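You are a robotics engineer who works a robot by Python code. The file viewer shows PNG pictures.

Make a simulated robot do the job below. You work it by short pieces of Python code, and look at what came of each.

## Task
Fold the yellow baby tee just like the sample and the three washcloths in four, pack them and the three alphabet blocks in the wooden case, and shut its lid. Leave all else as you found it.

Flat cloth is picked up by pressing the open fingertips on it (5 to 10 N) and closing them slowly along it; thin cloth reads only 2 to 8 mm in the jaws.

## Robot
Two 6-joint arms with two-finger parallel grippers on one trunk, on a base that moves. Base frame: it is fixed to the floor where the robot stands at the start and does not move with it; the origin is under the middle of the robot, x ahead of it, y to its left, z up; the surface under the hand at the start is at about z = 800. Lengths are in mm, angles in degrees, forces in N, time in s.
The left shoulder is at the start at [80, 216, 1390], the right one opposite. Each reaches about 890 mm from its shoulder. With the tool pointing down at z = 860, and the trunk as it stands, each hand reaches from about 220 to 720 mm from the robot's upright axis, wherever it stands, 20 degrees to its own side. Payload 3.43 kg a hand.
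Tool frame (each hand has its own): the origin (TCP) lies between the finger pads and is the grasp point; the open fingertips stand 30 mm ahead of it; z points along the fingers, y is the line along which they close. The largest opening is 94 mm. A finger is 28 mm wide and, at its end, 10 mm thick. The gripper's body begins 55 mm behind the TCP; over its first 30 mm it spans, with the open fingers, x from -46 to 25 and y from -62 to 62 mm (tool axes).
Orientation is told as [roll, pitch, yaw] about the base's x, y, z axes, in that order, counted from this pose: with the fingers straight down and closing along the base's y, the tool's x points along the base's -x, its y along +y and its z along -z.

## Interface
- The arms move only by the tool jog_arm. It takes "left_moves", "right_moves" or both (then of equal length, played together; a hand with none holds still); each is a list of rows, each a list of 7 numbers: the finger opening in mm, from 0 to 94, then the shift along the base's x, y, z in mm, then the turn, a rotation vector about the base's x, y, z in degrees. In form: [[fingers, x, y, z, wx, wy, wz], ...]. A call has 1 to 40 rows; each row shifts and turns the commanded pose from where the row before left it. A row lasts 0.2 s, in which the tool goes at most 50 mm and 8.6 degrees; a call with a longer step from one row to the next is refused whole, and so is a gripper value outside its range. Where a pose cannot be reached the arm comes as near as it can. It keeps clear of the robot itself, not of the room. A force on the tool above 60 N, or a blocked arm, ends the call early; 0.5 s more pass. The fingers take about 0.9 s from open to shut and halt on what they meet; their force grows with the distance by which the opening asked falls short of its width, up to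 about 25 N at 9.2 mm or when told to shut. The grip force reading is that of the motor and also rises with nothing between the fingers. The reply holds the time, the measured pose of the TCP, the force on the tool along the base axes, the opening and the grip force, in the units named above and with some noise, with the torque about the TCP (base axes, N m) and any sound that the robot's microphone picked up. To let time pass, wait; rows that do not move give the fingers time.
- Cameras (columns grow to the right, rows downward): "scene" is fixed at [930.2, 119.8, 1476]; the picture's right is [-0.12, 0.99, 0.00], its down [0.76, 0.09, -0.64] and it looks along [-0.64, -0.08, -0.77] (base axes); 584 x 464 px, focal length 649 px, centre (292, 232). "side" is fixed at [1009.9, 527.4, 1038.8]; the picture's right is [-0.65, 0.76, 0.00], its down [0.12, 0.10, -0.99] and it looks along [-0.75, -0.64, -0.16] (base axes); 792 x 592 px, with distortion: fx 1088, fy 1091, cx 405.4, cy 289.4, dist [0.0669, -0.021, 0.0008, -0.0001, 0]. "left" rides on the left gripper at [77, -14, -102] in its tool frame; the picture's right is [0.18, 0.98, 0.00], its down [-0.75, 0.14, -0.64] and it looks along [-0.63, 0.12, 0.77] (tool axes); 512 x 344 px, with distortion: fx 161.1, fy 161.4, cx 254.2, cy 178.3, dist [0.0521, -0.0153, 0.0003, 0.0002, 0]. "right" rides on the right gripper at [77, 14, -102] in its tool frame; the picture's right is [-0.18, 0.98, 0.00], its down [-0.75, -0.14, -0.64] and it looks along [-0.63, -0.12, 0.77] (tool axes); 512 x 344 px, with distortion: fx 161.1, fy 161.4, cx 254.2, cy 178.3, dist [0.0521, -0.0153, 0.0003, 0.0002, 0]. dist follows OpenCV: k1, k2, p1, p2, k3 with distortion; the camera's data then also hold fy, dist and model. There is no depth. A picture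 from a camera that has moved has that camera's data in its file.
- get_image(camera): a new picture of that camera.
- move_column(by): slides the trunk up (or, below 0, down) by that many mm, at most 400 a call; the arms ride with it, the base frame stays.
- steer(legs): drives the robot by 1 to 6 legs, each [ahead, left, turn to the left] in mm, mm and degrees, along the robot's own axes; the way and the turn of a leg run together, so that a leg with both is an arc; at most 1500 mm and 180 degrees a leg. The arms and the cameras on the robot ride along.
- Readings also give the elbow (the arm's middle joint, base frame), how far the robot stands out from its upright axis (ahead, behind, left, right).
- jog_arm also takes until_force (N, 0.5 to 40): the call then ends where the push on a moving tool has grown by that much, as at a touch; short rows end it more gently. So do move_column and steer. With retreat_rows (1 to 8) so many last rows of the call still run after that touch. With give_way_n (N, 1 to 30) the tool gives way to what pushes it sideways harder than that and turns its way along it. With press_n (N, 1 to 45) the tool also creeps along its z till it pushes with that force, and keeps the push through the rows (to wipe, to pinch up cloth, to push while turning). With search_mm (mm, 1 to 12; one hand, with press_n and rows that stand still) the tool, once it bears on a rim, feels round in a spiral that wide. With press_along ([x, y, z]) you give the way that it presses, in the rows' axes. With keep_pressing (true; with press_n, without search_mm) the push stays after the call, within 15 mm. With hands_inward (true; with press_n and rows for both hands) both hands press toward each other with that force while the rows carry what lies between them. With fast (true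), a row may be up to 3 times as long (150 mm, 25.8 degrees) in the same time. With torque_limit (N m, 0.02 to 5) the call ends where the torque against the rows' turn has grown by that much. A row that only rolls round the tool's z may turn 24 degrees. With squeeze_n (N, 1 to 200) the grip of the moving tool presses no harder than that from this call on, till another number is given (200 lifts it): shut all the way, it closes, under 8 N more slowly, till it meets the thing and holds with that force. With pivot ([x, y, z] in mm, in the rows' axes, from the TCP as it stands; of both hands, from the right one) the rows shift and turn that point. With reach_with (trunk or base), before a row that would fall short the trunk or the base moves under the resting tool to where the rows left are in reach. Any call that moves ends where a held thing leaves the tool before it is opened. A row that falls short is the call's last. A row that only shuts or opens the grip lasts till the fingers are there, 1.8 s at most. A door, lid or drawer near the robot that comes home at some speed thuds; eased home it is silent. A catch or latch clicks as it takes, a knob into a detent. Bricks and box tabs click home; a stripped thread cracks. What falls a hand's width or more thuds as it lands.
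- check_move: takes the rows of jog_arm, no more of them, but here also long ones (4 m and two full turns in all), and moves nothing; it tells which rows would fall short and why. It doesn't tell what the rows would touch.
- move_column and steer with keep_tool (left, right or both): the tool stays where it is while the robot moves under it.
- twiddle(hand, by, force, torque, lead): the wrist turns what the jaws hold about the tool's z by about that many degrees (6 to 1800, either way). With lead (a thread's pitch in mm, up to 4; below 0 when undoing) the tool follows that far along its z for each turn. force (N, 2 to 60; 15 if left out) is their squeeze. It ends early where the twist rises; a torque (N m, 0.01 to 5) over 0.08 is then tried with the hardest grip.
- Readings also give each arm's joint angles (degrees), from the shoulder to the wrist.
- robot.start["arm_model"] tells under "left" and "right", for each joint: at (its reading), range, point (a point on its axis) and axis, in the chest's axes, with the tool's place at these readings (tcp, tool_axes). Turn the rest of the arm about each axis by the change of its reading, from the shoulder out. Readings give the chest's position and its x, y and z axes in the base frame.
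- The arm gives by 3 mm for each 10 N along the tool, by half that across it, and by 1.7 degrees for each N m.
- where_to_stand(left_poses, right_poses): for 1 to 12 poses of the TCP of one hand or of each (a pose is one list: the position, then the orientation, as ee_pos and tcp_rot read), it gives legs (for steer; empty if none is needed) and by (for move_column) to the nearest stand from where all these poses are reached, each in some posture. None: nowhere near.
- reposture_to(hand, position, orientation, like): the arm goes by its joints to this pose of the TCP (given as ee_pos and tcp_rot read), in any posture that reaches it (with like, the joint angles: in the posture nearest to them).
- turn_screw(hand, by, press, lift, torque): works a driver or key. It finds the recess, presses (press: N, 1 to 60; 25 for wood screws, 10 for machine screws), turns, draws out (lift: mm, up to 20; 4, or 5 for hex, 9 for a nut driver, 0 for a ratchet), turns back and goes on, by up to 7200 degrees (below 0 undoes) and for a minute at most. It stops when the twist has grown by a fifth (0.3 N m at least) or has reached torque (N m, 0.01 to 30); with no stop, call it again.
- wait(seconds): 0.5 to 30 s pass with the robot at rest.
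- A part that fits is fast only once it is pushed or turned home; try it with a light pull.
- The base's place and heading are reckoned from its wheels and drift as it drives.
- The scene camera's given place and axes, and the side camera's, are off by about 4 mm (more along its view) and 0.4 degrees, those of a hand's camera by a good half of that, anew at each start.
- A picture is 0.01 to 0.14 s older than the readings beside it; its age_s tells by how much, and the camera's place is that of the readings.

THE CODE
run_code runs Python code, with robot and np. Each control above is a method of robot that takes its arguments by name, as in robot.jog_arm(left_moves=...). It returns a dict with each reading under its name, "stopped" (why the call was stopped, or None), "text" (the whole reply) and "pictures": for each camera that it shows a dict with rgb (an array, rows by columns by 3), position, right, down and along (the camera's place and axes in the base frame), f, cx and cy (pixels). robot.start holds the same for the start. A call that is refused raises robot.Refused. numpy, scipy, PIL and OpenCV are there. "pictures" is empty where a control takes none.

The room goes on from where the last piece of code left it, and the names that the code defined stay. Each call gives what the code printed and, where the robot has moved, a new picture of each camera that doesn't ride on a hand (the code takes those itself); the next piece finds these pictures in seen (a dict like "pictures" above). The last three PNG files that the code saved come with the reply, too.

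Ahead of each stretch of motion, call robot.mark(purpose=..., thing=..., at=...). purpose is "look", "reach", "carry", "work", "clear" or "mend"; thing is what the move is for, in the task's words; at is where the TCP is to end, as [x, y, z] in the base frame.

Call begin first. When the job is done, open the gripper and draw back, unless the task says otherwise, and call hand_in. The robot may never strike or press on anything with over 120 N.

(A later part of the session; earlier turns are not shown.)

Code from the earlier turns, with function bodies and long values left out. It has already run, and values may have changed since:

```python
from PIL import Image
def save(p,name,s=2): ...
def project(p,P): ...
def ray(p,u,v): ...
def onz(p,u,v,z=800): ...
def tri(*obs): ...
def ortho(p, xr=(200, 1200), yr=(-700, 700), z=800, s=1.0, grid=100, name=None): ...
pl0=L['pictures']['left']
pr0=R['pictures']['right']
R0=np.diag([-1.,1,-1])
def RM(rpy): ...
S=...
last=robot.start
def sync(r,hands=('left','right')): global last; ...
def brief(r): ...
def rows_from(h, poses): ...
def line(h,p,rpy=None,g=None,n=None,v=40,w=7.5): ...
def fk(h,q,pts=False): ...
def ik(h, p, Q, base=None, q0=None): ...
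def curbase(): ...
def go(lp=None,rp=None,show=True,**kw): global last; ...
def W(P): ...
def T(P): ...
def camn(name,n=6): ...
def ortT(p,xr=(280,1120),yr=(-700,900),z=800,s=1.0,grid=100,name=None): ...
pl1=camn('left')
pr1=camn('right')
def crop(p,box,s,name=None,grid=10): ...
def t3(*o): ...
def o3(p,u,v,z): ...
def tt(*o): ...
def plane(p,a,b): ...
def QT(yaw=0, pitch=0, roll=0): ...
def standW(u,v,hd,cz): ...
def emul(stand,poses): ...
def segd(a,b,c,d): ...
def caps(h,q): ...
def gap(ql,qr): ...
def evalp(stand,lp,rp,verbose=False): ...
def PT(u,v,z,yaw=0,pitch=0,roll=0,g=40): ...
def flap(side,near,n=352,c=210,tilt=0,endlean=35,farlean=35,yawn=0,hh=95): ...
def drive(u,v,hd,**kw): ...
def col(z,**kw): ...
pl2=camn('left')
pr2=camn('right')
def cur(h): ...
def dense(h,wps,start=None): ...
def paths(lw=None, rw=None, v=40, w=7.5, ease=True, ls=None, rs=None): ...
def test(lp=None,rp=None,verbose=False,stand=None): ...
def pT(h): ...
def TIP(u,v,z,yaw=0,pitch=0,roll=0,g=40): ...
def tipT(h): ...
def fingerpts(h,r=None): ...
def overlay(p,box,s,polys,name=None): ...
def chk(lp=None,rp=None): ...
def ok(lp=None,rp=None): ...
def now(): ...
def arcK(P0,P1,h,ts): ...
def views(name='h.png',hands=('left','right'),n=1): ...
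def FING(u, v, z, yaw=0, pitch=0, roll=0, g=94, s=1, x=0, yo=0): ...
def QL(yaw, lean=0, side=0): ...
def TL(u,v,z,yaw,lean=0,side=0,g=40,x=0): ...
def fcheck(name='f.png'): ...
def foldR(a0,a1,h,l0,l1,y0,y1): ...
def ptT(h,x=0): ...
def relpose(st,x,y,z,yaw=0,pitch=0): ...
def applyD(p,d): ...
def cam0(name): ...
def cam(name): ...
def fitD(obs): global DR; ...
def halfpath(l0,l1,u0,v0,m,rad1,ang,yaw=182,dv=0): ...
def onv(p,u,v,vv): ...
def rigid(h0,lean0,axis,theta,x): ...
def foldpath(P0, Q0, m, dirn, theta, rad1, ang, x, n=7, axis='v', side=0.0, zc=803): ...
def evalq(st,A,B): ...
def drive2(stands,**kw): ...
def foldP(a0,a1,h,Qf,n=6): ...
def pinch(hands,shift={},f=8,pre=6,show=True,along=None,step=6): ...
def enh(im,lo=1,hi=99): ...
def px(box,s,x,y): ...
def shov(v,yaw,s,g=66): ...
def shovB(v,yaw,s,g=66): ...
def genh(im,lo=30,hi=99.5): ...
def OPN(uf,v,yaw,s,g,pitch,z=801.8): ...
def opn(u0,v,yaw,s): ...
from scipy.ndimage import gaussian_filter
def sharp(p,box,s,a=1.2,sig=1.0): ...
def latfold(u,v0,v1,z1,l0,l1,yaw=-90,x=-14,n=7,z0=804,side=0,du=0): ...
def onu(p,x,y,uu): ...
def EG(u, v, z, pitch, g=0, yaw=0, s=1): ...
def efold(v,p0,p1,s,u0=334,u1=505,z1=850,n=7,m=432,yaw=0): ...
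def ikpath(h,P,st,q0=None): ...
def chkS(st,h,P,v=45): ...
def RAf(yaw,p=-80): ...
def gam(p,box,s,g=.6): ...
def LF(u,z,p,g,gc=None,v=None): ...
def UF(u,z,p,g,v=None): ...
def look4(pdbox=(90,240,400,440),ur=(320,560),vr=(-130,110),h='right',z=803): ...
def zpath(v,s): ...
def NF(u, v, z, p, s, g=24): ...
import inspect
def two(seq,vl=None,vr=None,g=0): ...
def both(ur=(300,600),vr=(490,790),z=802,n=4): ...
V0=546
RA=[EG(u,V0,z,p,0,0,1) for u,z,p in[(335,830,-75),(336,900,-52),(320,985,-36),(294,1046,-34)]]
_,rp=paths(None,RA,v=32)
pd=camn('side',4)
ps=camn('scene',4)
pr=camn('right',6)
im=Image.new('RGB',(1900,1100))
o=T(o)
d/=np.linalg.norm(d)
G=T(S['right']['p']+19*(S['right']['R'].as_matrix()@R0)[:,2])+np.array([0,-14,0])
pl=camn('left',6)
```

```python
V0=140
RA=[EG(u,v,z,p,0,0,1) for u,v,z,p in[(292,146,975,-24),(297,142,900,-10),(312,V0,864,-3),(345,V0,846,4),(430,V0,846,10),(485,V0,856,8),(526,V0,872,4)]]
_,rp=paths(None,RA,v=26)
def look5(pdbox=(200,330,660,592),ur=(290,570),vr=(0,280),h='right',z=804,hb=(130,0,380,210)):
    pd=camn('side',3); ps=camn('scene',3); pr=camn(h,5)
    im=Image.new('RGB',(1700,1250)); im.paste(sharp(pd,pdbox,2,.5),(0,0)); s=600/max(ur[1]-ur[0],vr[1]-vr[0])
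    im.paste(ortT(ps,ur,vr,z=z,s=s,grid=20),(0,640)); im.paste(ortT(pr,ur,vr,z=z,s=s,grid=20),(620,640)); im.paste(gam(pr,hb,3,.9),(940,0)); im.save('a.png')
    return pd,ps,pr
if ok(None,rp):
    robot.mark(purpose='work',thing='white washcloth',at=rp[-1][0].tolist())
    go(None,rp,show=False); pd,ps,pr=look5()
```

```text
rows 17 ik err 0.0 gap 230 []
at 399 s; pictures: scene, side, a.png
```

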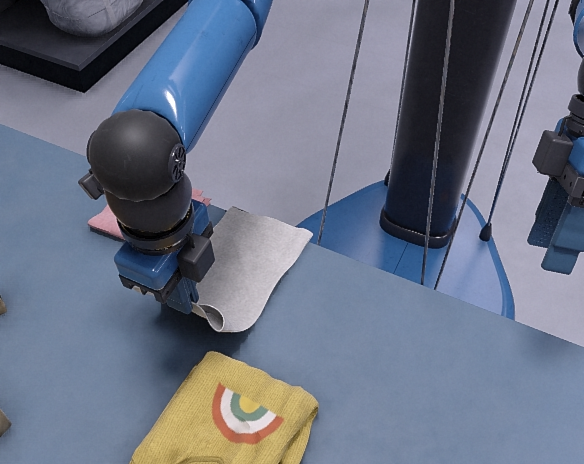

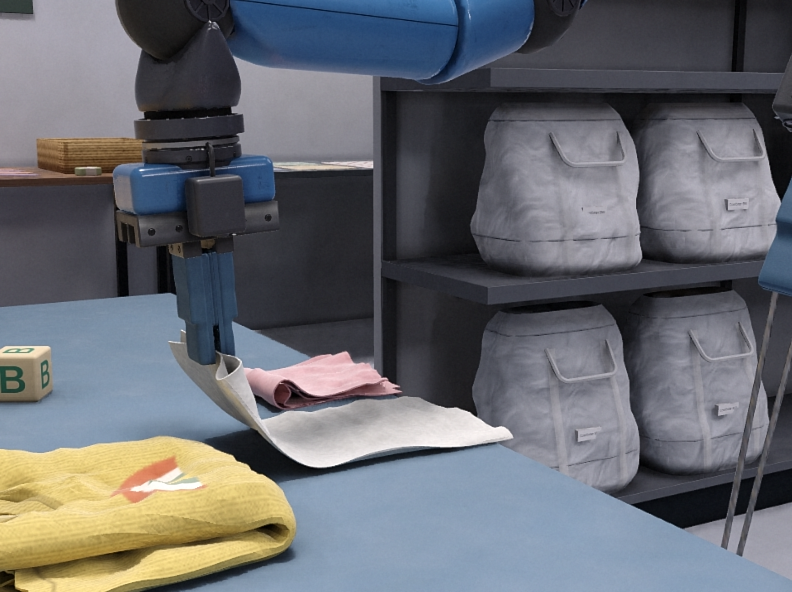

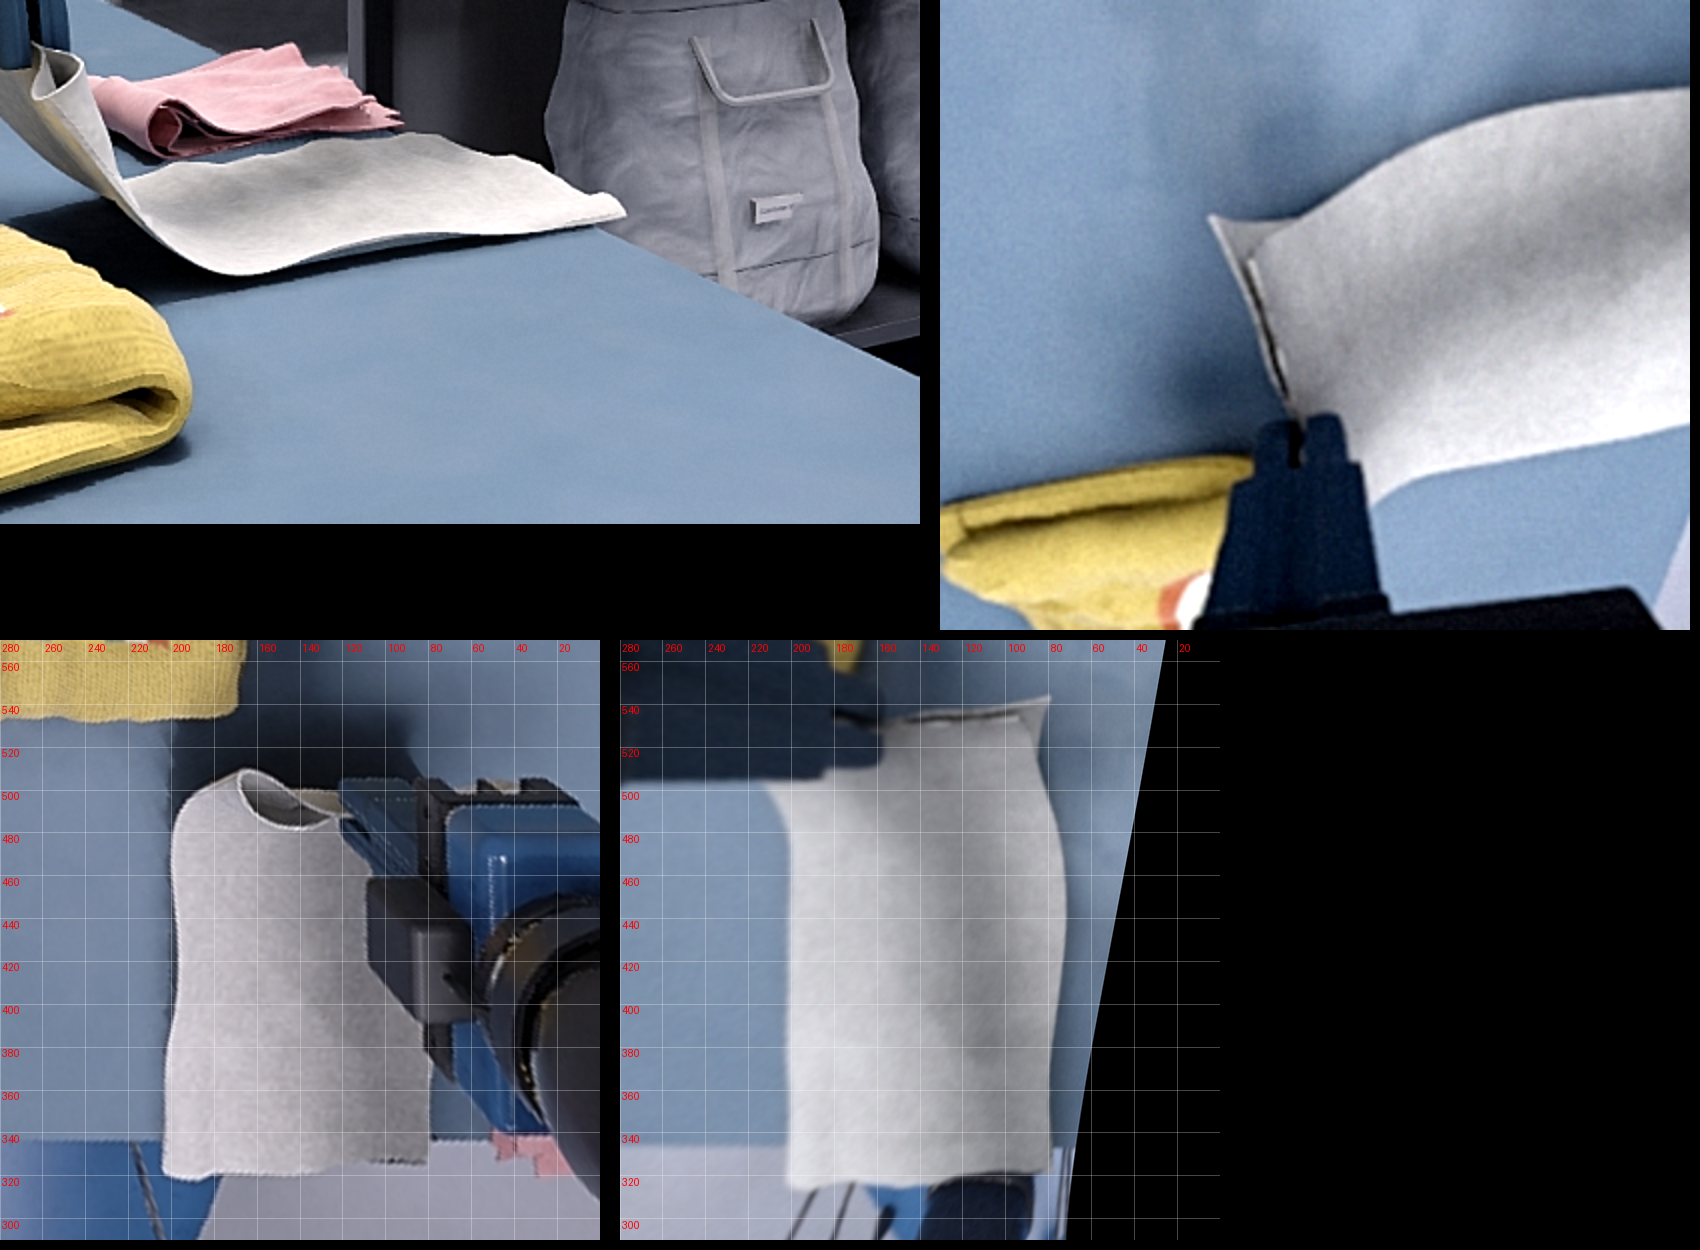

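```python
RA=[EG(u,V0+1,z,p,0,0,1) for u,z,p in[(490,893,3),(446,905,0),(403,891,-3),(373,861,-12),(356,837,-26)]]
_,rp=paths(None,RA,v=24)
if ok(None,rp):
    robot.mark(purpose='work',thing='white washcloth',at=EG(334,V0,820,-55,0,0,1)[0].tolist())
    go(None,rp,show=False); pd,ps,pr=look5()
```

```text
rows 11 ik err 0.0 gap 232 []
at 402 s; pictures: scene, side, a.png
```

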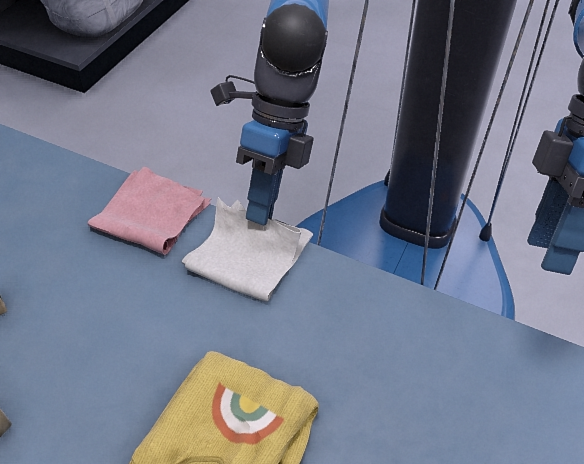

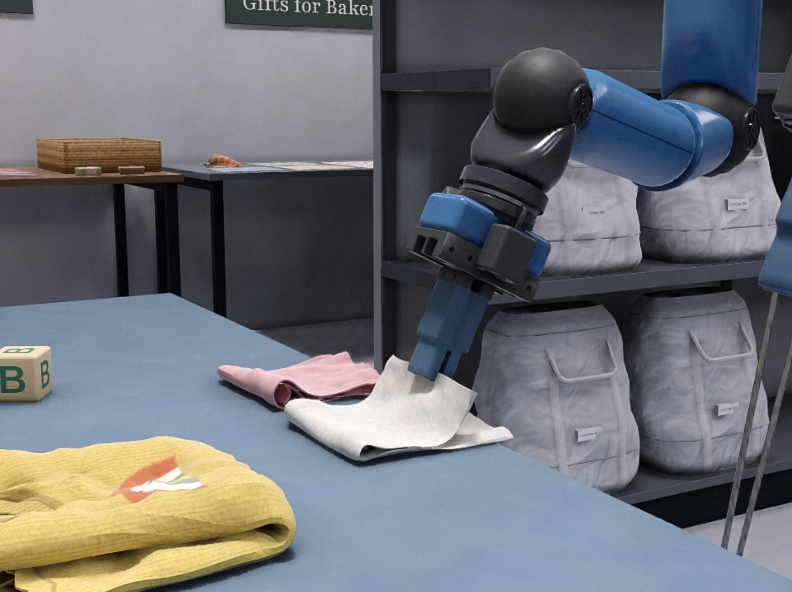

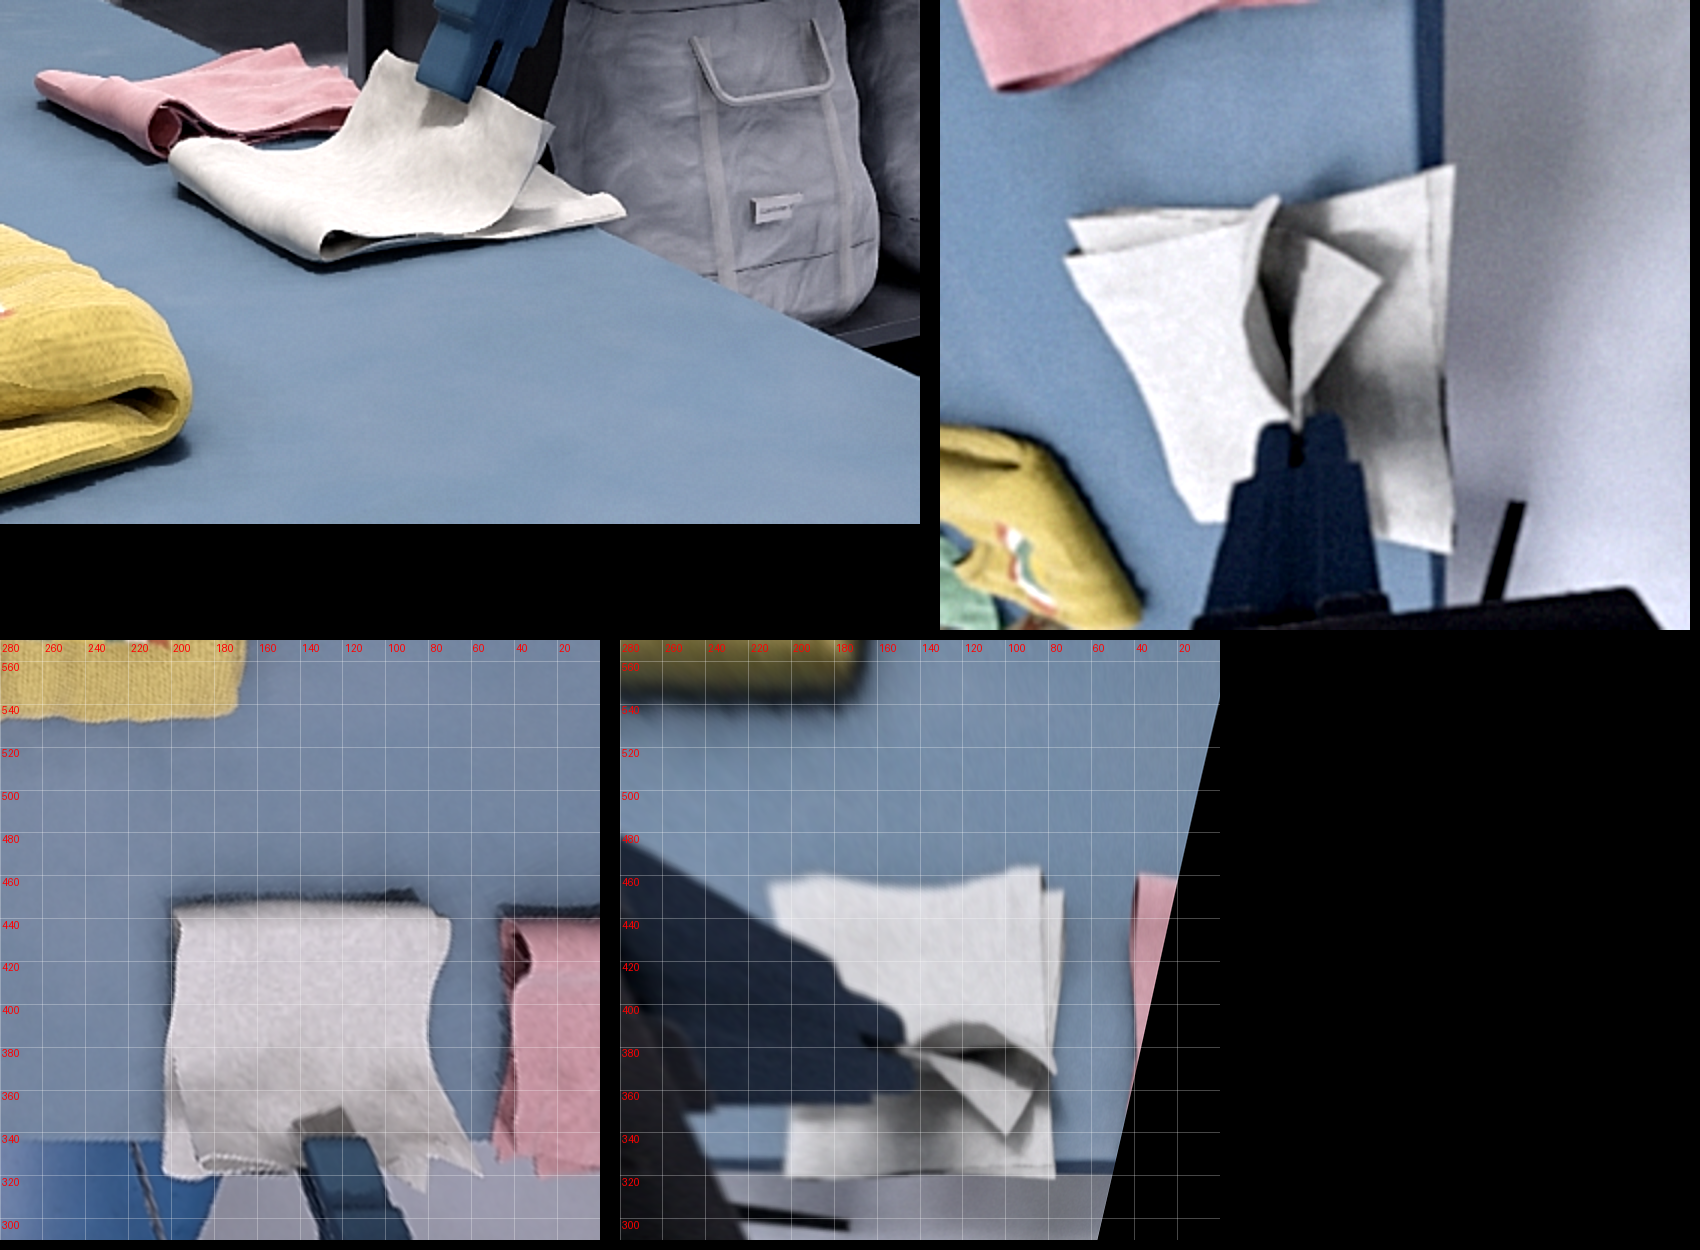

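```python
rp=[EG(u,V0+1,z,p,g,0,1) for u,z,p,g in[(348,831,-33,0),(342,826,-41,0),(338,822,-49,0),(335,820,-55,0),(334,821,-56,18),(330,822,-57,22),(320,825,-57,24),(308,834,-56,32),(300,856,-52,40),(305,890,-45,44)]]
if ok(None,rp):
    go(None,rp[:4],show=False)
    robot.mark(purpose='clear',thing='white washcloth',at=rp[-1][0].tolist())
    go(None,rp[4:],show=False); pd,ps,pr=look5()
```

```text
rows 10 ik err 0.0 gap 234 []
at 405 s; pictures: scene, side, a.png
```

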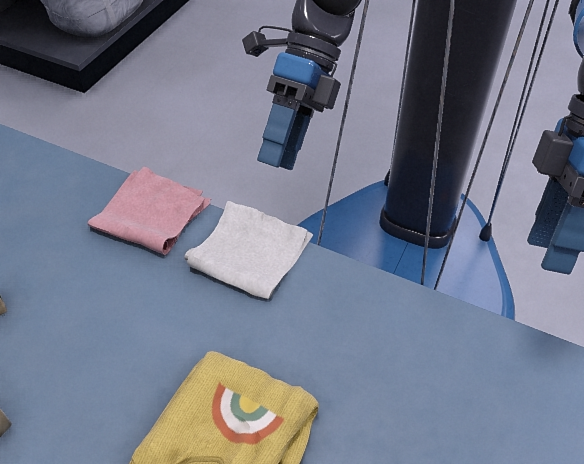

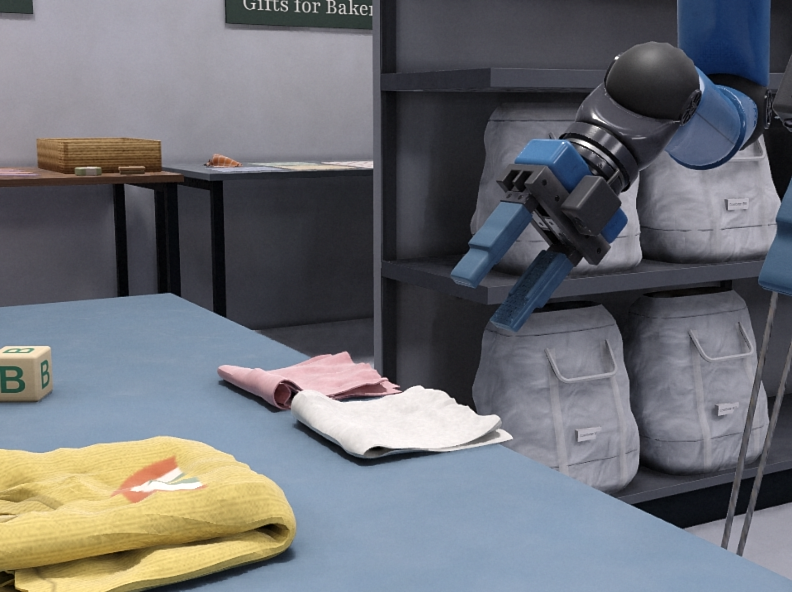

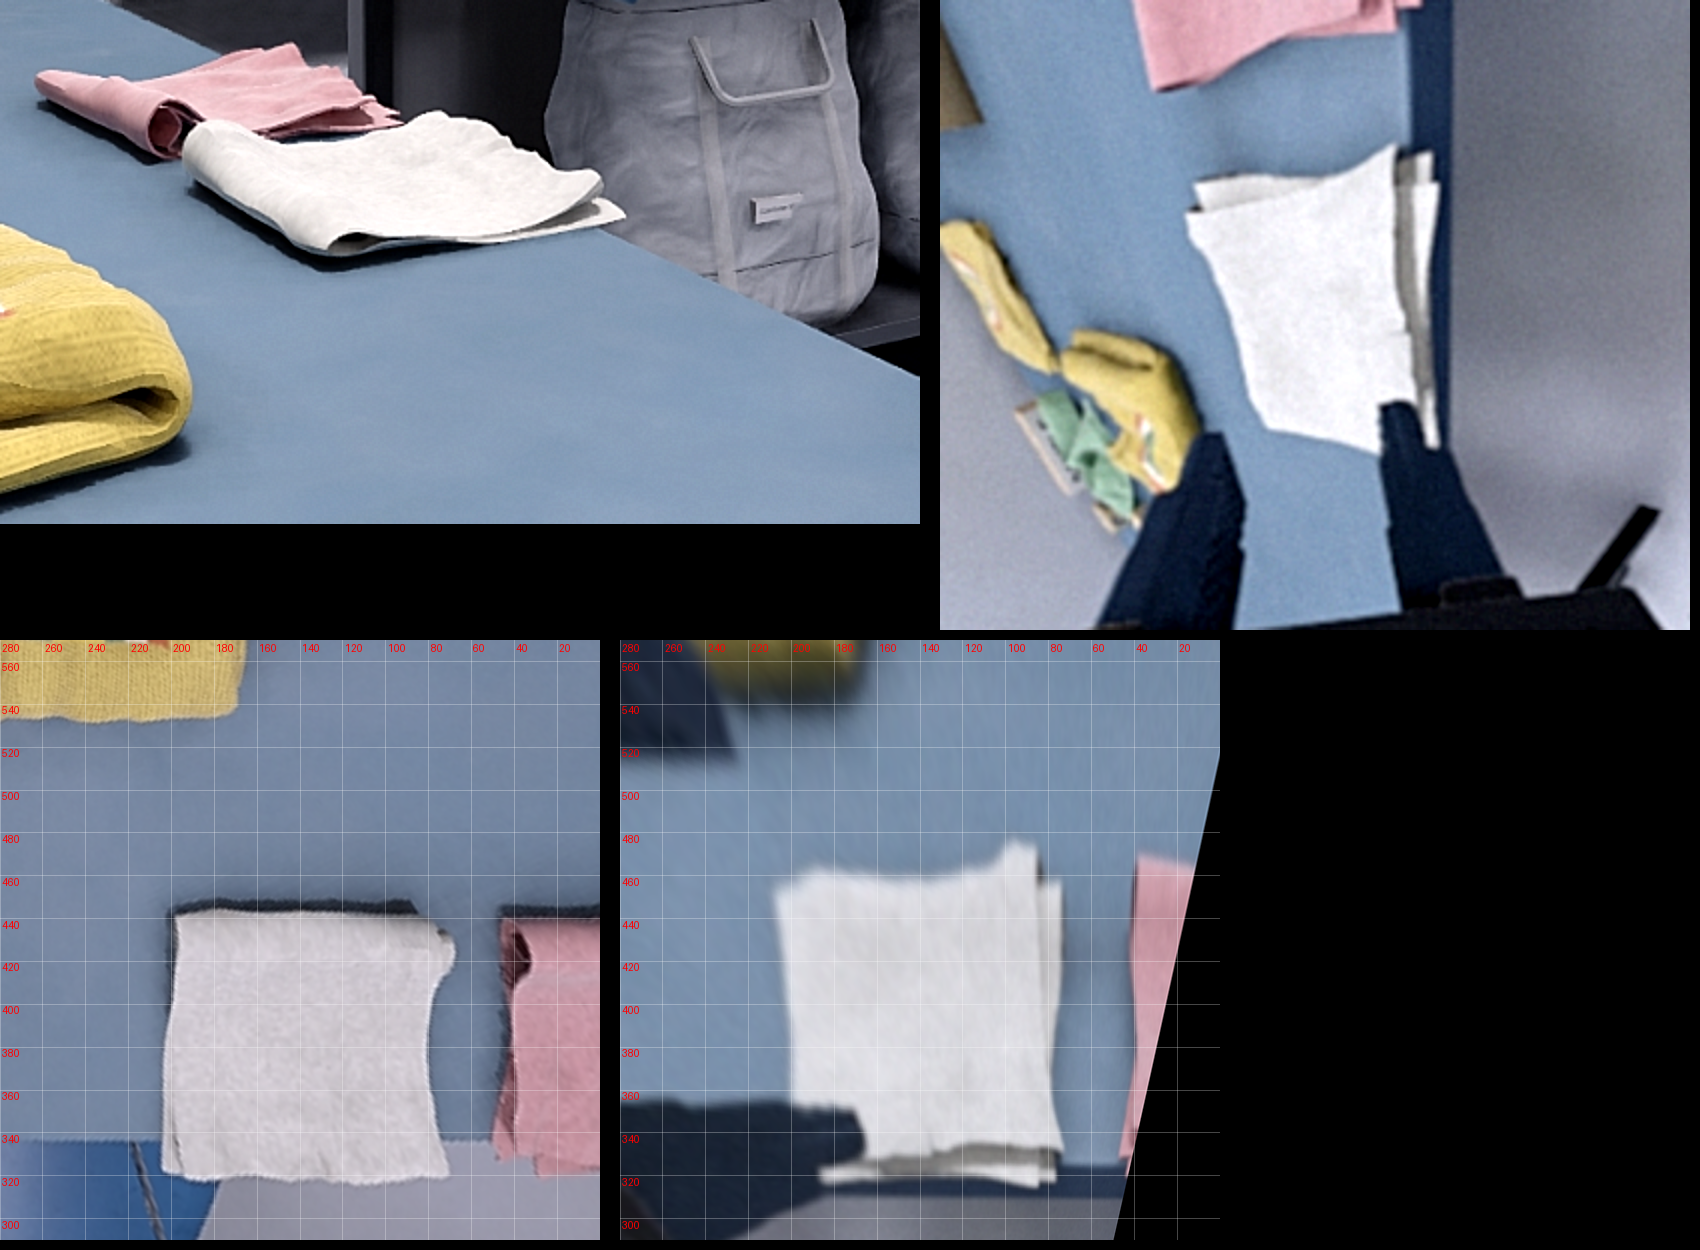

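```python
print(last['text'])
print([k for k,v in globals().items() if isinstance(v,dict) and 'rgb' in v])
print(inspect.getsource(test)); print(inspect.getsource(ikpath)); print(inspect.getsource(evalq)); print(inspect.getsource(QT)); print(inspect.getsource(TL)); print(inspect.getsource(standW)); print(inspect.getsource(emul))
pl=camn('left',8); gam(pl,(230,150,390,220),10,.9).save('a.png')
```

```text
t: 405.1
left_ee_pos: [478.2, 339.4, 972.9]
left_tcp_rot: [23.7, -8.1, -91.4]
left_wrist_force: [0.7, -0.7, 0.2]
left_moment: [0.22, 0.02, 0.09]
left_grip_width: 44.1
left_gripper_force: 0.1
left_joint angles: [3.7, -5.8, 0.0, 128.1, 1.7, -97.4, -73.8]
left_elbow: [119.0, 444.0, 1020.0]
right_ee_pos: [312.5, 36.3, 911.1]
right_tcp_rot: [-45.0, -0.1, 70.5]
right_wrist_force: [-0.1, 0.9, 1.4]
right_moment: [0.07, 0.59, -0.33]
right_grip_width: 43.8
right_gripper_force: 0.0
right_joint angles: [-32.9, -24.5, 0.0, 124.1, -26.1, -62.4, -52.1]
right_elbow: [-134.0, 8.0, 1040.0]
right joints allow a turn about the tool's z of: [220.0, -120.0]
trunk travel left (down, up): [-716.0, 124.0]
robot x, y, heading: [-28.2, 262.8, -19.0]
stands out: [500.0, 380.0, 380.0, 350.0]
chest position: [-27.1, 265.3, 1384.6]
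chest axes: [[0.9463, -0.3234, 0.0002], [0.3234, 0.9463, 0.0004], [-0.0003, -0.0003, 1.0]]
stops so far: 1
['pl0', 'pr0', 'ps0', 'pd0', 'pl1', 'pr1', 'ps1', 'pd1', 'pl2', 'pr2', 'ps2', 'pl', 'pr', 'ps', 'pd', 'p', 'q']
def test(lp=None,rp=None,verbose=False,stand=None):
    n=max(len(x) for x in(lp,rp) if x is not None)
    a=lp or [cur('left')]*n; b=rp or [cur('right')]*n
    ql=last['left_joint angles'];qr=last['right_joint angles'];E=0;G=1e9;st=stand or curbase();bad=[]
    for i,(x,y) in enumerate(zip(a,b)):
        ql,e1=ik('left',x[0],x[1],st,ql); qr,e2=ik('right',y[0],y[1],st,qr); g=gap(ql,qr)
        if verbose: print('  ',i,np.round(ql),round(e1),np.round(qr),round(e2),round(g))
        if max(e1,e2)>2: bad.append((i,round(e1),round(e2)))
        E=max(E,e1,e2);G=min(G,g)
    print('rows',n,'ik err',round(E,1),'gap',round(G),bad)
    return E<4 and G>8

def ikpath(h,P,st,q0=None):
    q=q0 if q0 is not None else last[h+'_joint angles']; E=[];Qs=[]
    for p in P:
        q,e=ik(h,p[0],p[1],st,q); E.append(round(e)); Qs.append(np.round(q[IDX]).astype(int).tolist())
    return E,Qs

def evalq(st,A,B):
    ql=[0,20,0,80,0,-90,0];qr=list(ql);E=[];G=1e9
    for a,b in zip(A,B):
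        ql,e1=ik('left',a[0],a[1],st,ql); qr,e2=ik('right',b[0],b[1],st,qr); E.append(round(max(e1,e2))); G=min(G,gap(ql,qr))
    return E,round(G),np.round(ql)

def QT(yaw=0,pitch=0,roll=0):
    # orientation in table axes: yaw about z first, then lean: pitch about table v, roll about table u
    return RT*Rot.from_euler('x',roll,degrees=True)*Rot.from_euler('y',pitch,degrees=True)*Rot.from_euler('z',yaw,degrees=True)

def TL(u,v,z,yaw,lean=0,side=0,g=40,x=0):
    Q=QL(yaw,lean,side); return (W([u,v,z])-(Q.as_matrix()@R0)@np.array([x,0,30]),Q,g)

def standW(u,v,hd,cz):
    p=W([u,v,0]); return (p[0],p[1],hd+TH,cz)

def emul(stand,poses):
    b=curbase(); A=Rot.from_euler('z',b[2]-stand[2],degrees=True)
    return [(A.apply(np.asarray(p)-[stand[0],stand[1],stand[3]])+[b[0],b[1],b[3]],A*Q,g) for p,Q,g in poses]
at 405 s; pictures: a.png
```

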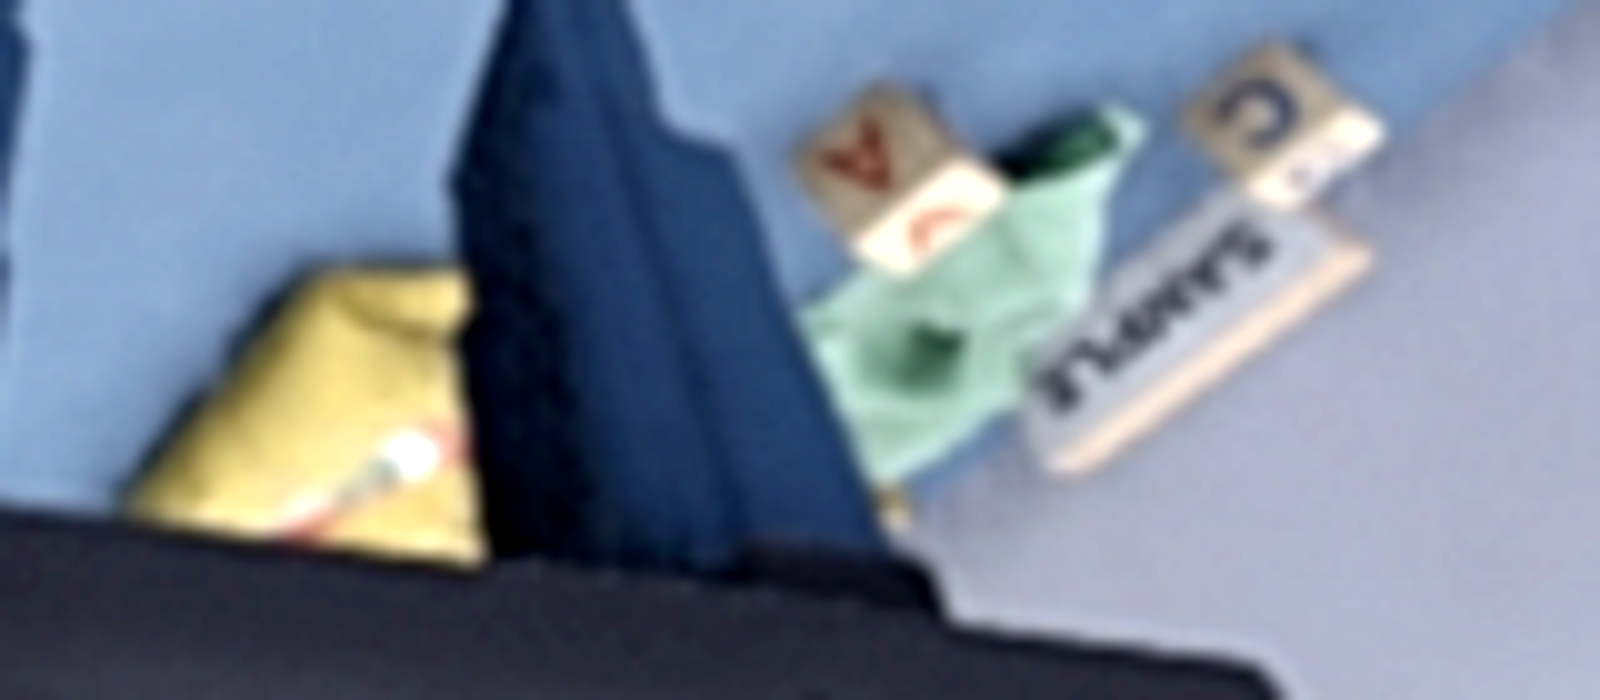

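```python
LA=[TIP(700,520,930,-85,-22,0,60),TIP(812,452,900,-90,-20,0,70)]; RA=[TIP(680,258,915,90,-30,0,60),TIP(812,250,900,90,-20,0,70)]
print(evalq(standW(120,360,0.6,1384.6),LA,RA))
robot.mark(purpose='reach',thing='green washcloth',at=RA[-1][0].tolist())
drive(120,360,0.6); print(tipT('left'),tipT('right'))
lp,rp=paths(LA,RA,v=44)
if ok(lp,rp):
    go(lp,rp,show=False); pl=camn('left',10); pr=camn('right',10)
    im=Image.new('RGB',(1600,1500))
    for i,p in enumerate((pl,pr)):
        im.paste(ortT(p,(700,1010),(200,510),z=808,s=2.55,grid=20),(800*i,0)); im.paste(gam(p,(160,50,360,220),4,1),(800*i,800))
    im.save('a.png')
```

```text
([0, 0], 106, array([-14.,  33.,   0.,  67.,  -5., -81., -77.]))
t 408.0 stopped None base [234.8, 305.6, -18.8] chest [235.2, 303.5, 1384.6]
  left [740.2, 376.6, 972.2] [23.6, -8.1, -91.5] F [1.7, 0.2, 0.9] w 44.1 gf 0.0 q [3.6, -5.8, 0.0, 128.1, 1.7, -97.4, -73.8]
  right [574.1, 74.3, 910.6] [-45.0, 0.0, 70.3] F [1.4, 0.1, 2.9] w 43.8 gf 0.0 q [-33.0, -24.4, 0.0, 124.0, -26.3, -62.4, -51.9]
stand [119. 366.] 0.7
[584.7 602.1 945. ] [537.6 261.6 889.4]
rows 8 ik err 0.0 gap 106 []
at 411 s; pictures: scene, side, a.png
```

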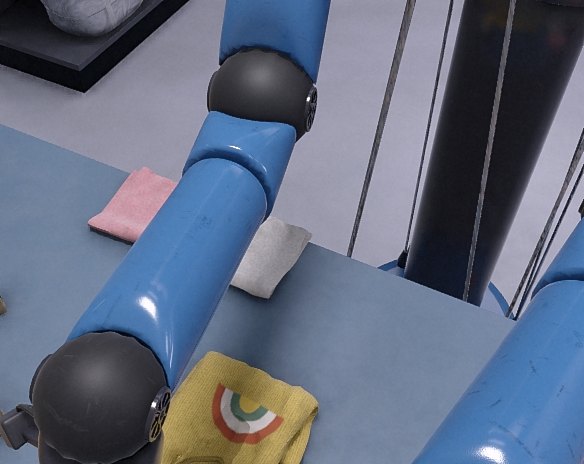

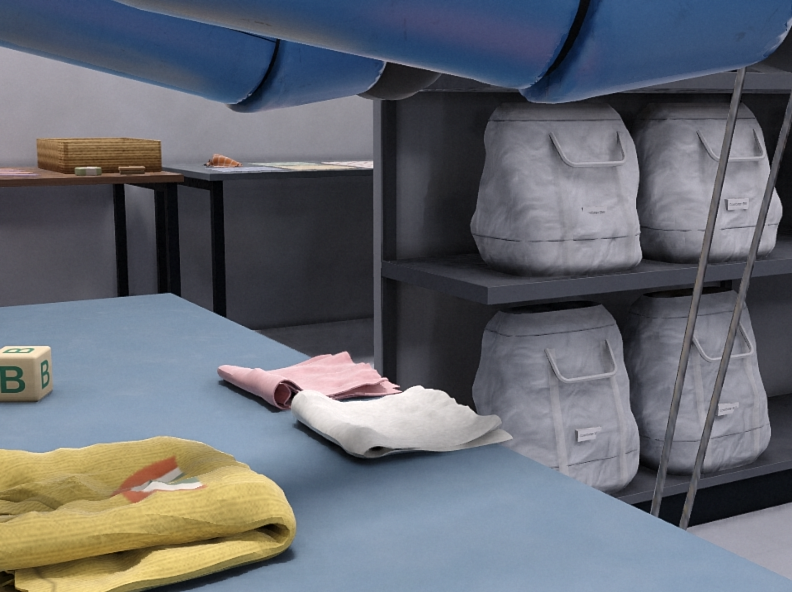

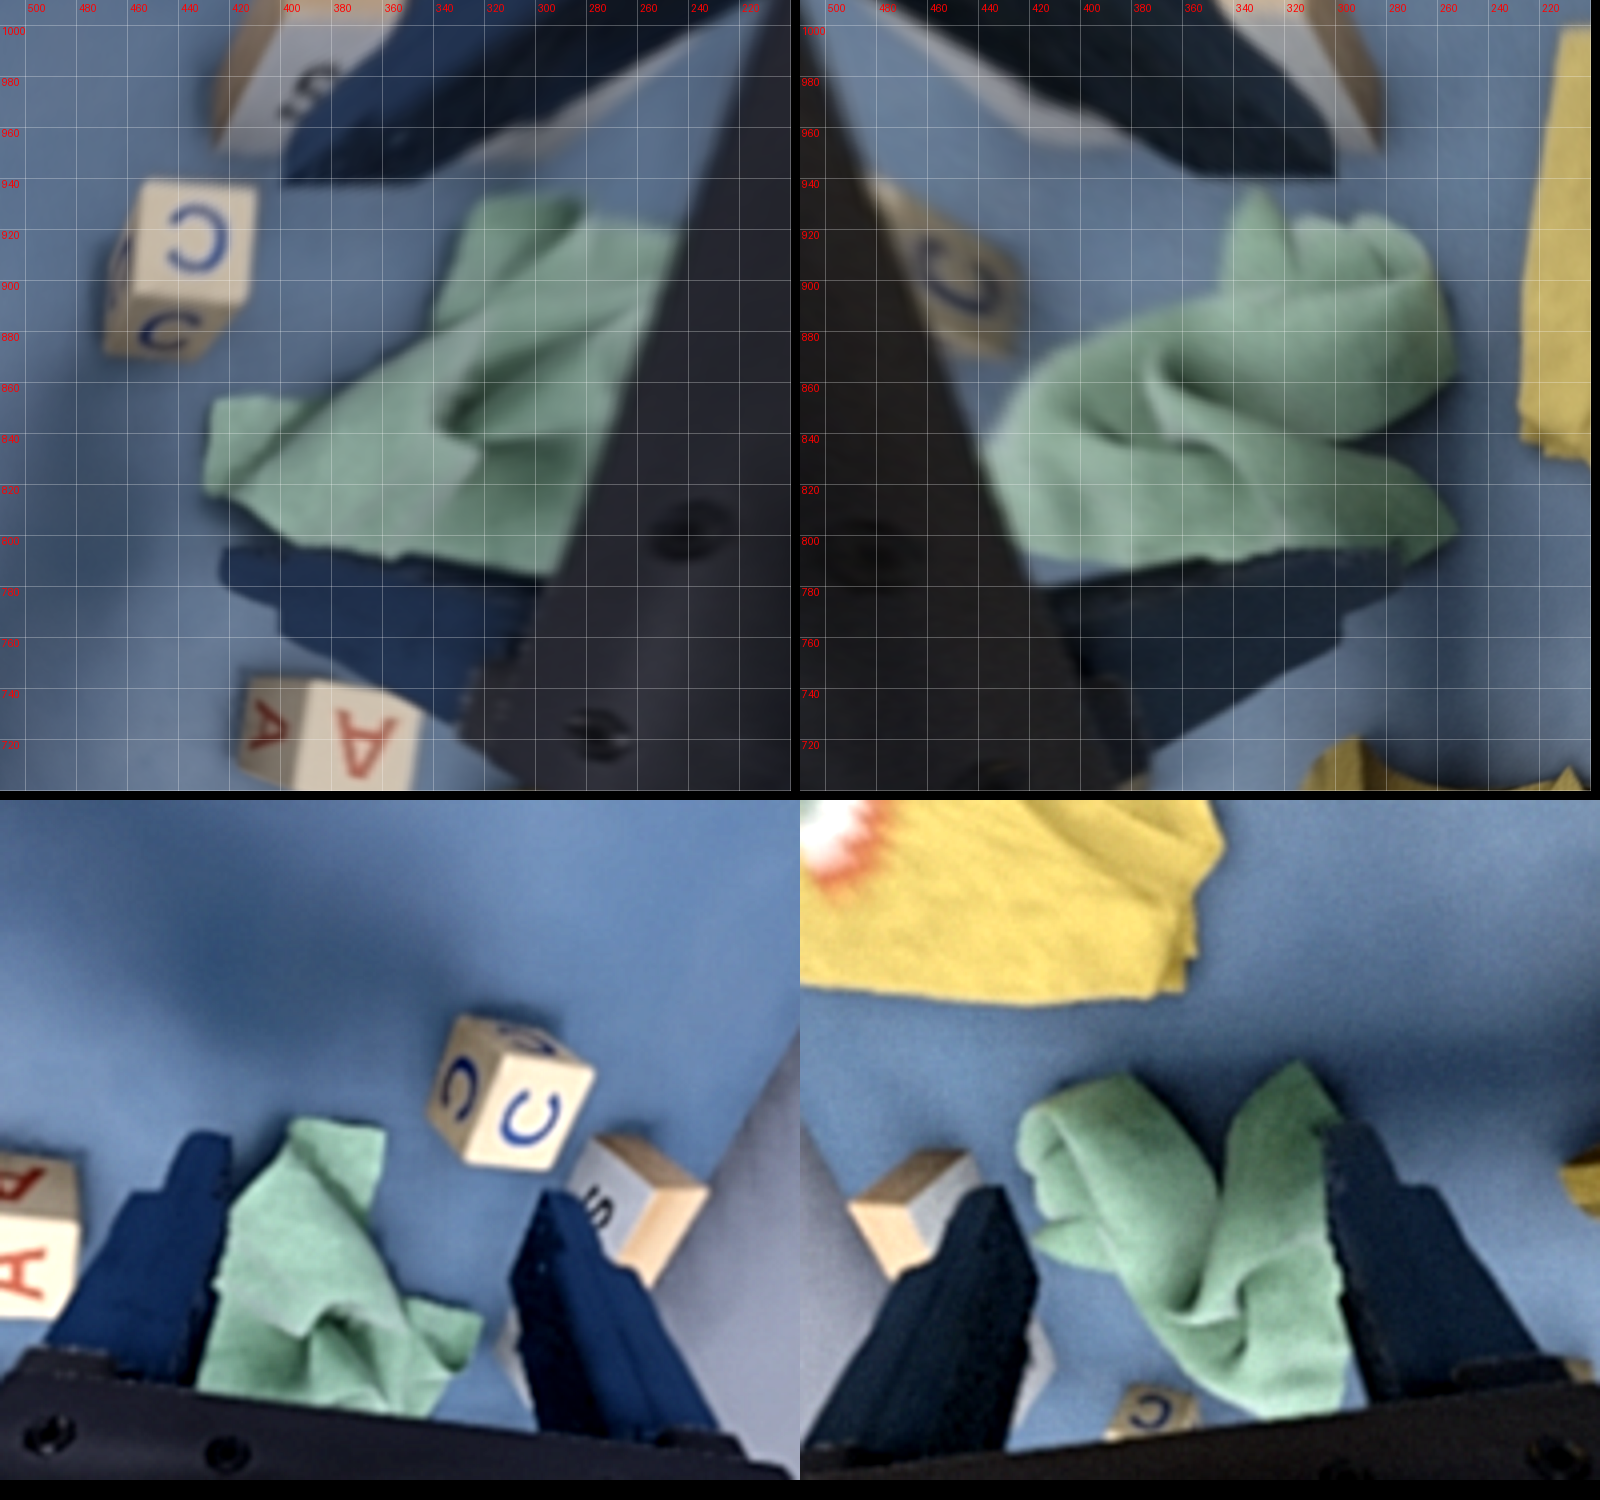

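```python
pl=camn('left',30); pr=camn('right',30); GL,GR=pl,pr
def lum(p,box,s,a=1.5,sig=1.0,lo=1,hi=99.5,grid=10):
    A=p['rgb'].astype(float); B=A+a*(A-gaussian_filter(A,(sig,sig,0)))
    sub=B[box[1]:box[3],box[0]:box[2]]; l,h=np.percentile(sub,[lo,hi]); B=(B-l)/(h-l)*255
    q=dict(p); q['rgb']=np.clip(B,0,255).astype(np.uint8); return crop(q,box,s,grid=grid)
im=Image.new('RGB',(2000,1150)); im.paste(lum(pl,(200,115,295,215),10,grid=0),(0,0)); im.paste(lum(pr,(205,105,305,215),10,grid=0),(1000,0)); im.save('a.png')
im=Image.new('RGB',(2000,1100))
for i,(k,p) in enumerate([('pl0',pl0),('pr0',pr0),('pl1',pl1),('pr1',pr1),('pl2',pl2),('pr2',pr2)]):
    print(k,np.round(T(p['position'])))
    im.paste(ortT(p,(720,990),(210,500),z=808,s=2,grid=50),(620*(i%3),550*(i//3)))
im.save('b.png')
```

```text
pl0 [ 341.  424. 1064.]
pr0 [ 456.  -35. 1014.]
pl1 [ 327.  395. 1217.]
pr1 [ 445.  -23. 1216.]
pl2 [ 491.  461. 1218.]
pr2 [ 573.   35. 1217.]
at 411 s; pictures: a.png, b.png
```

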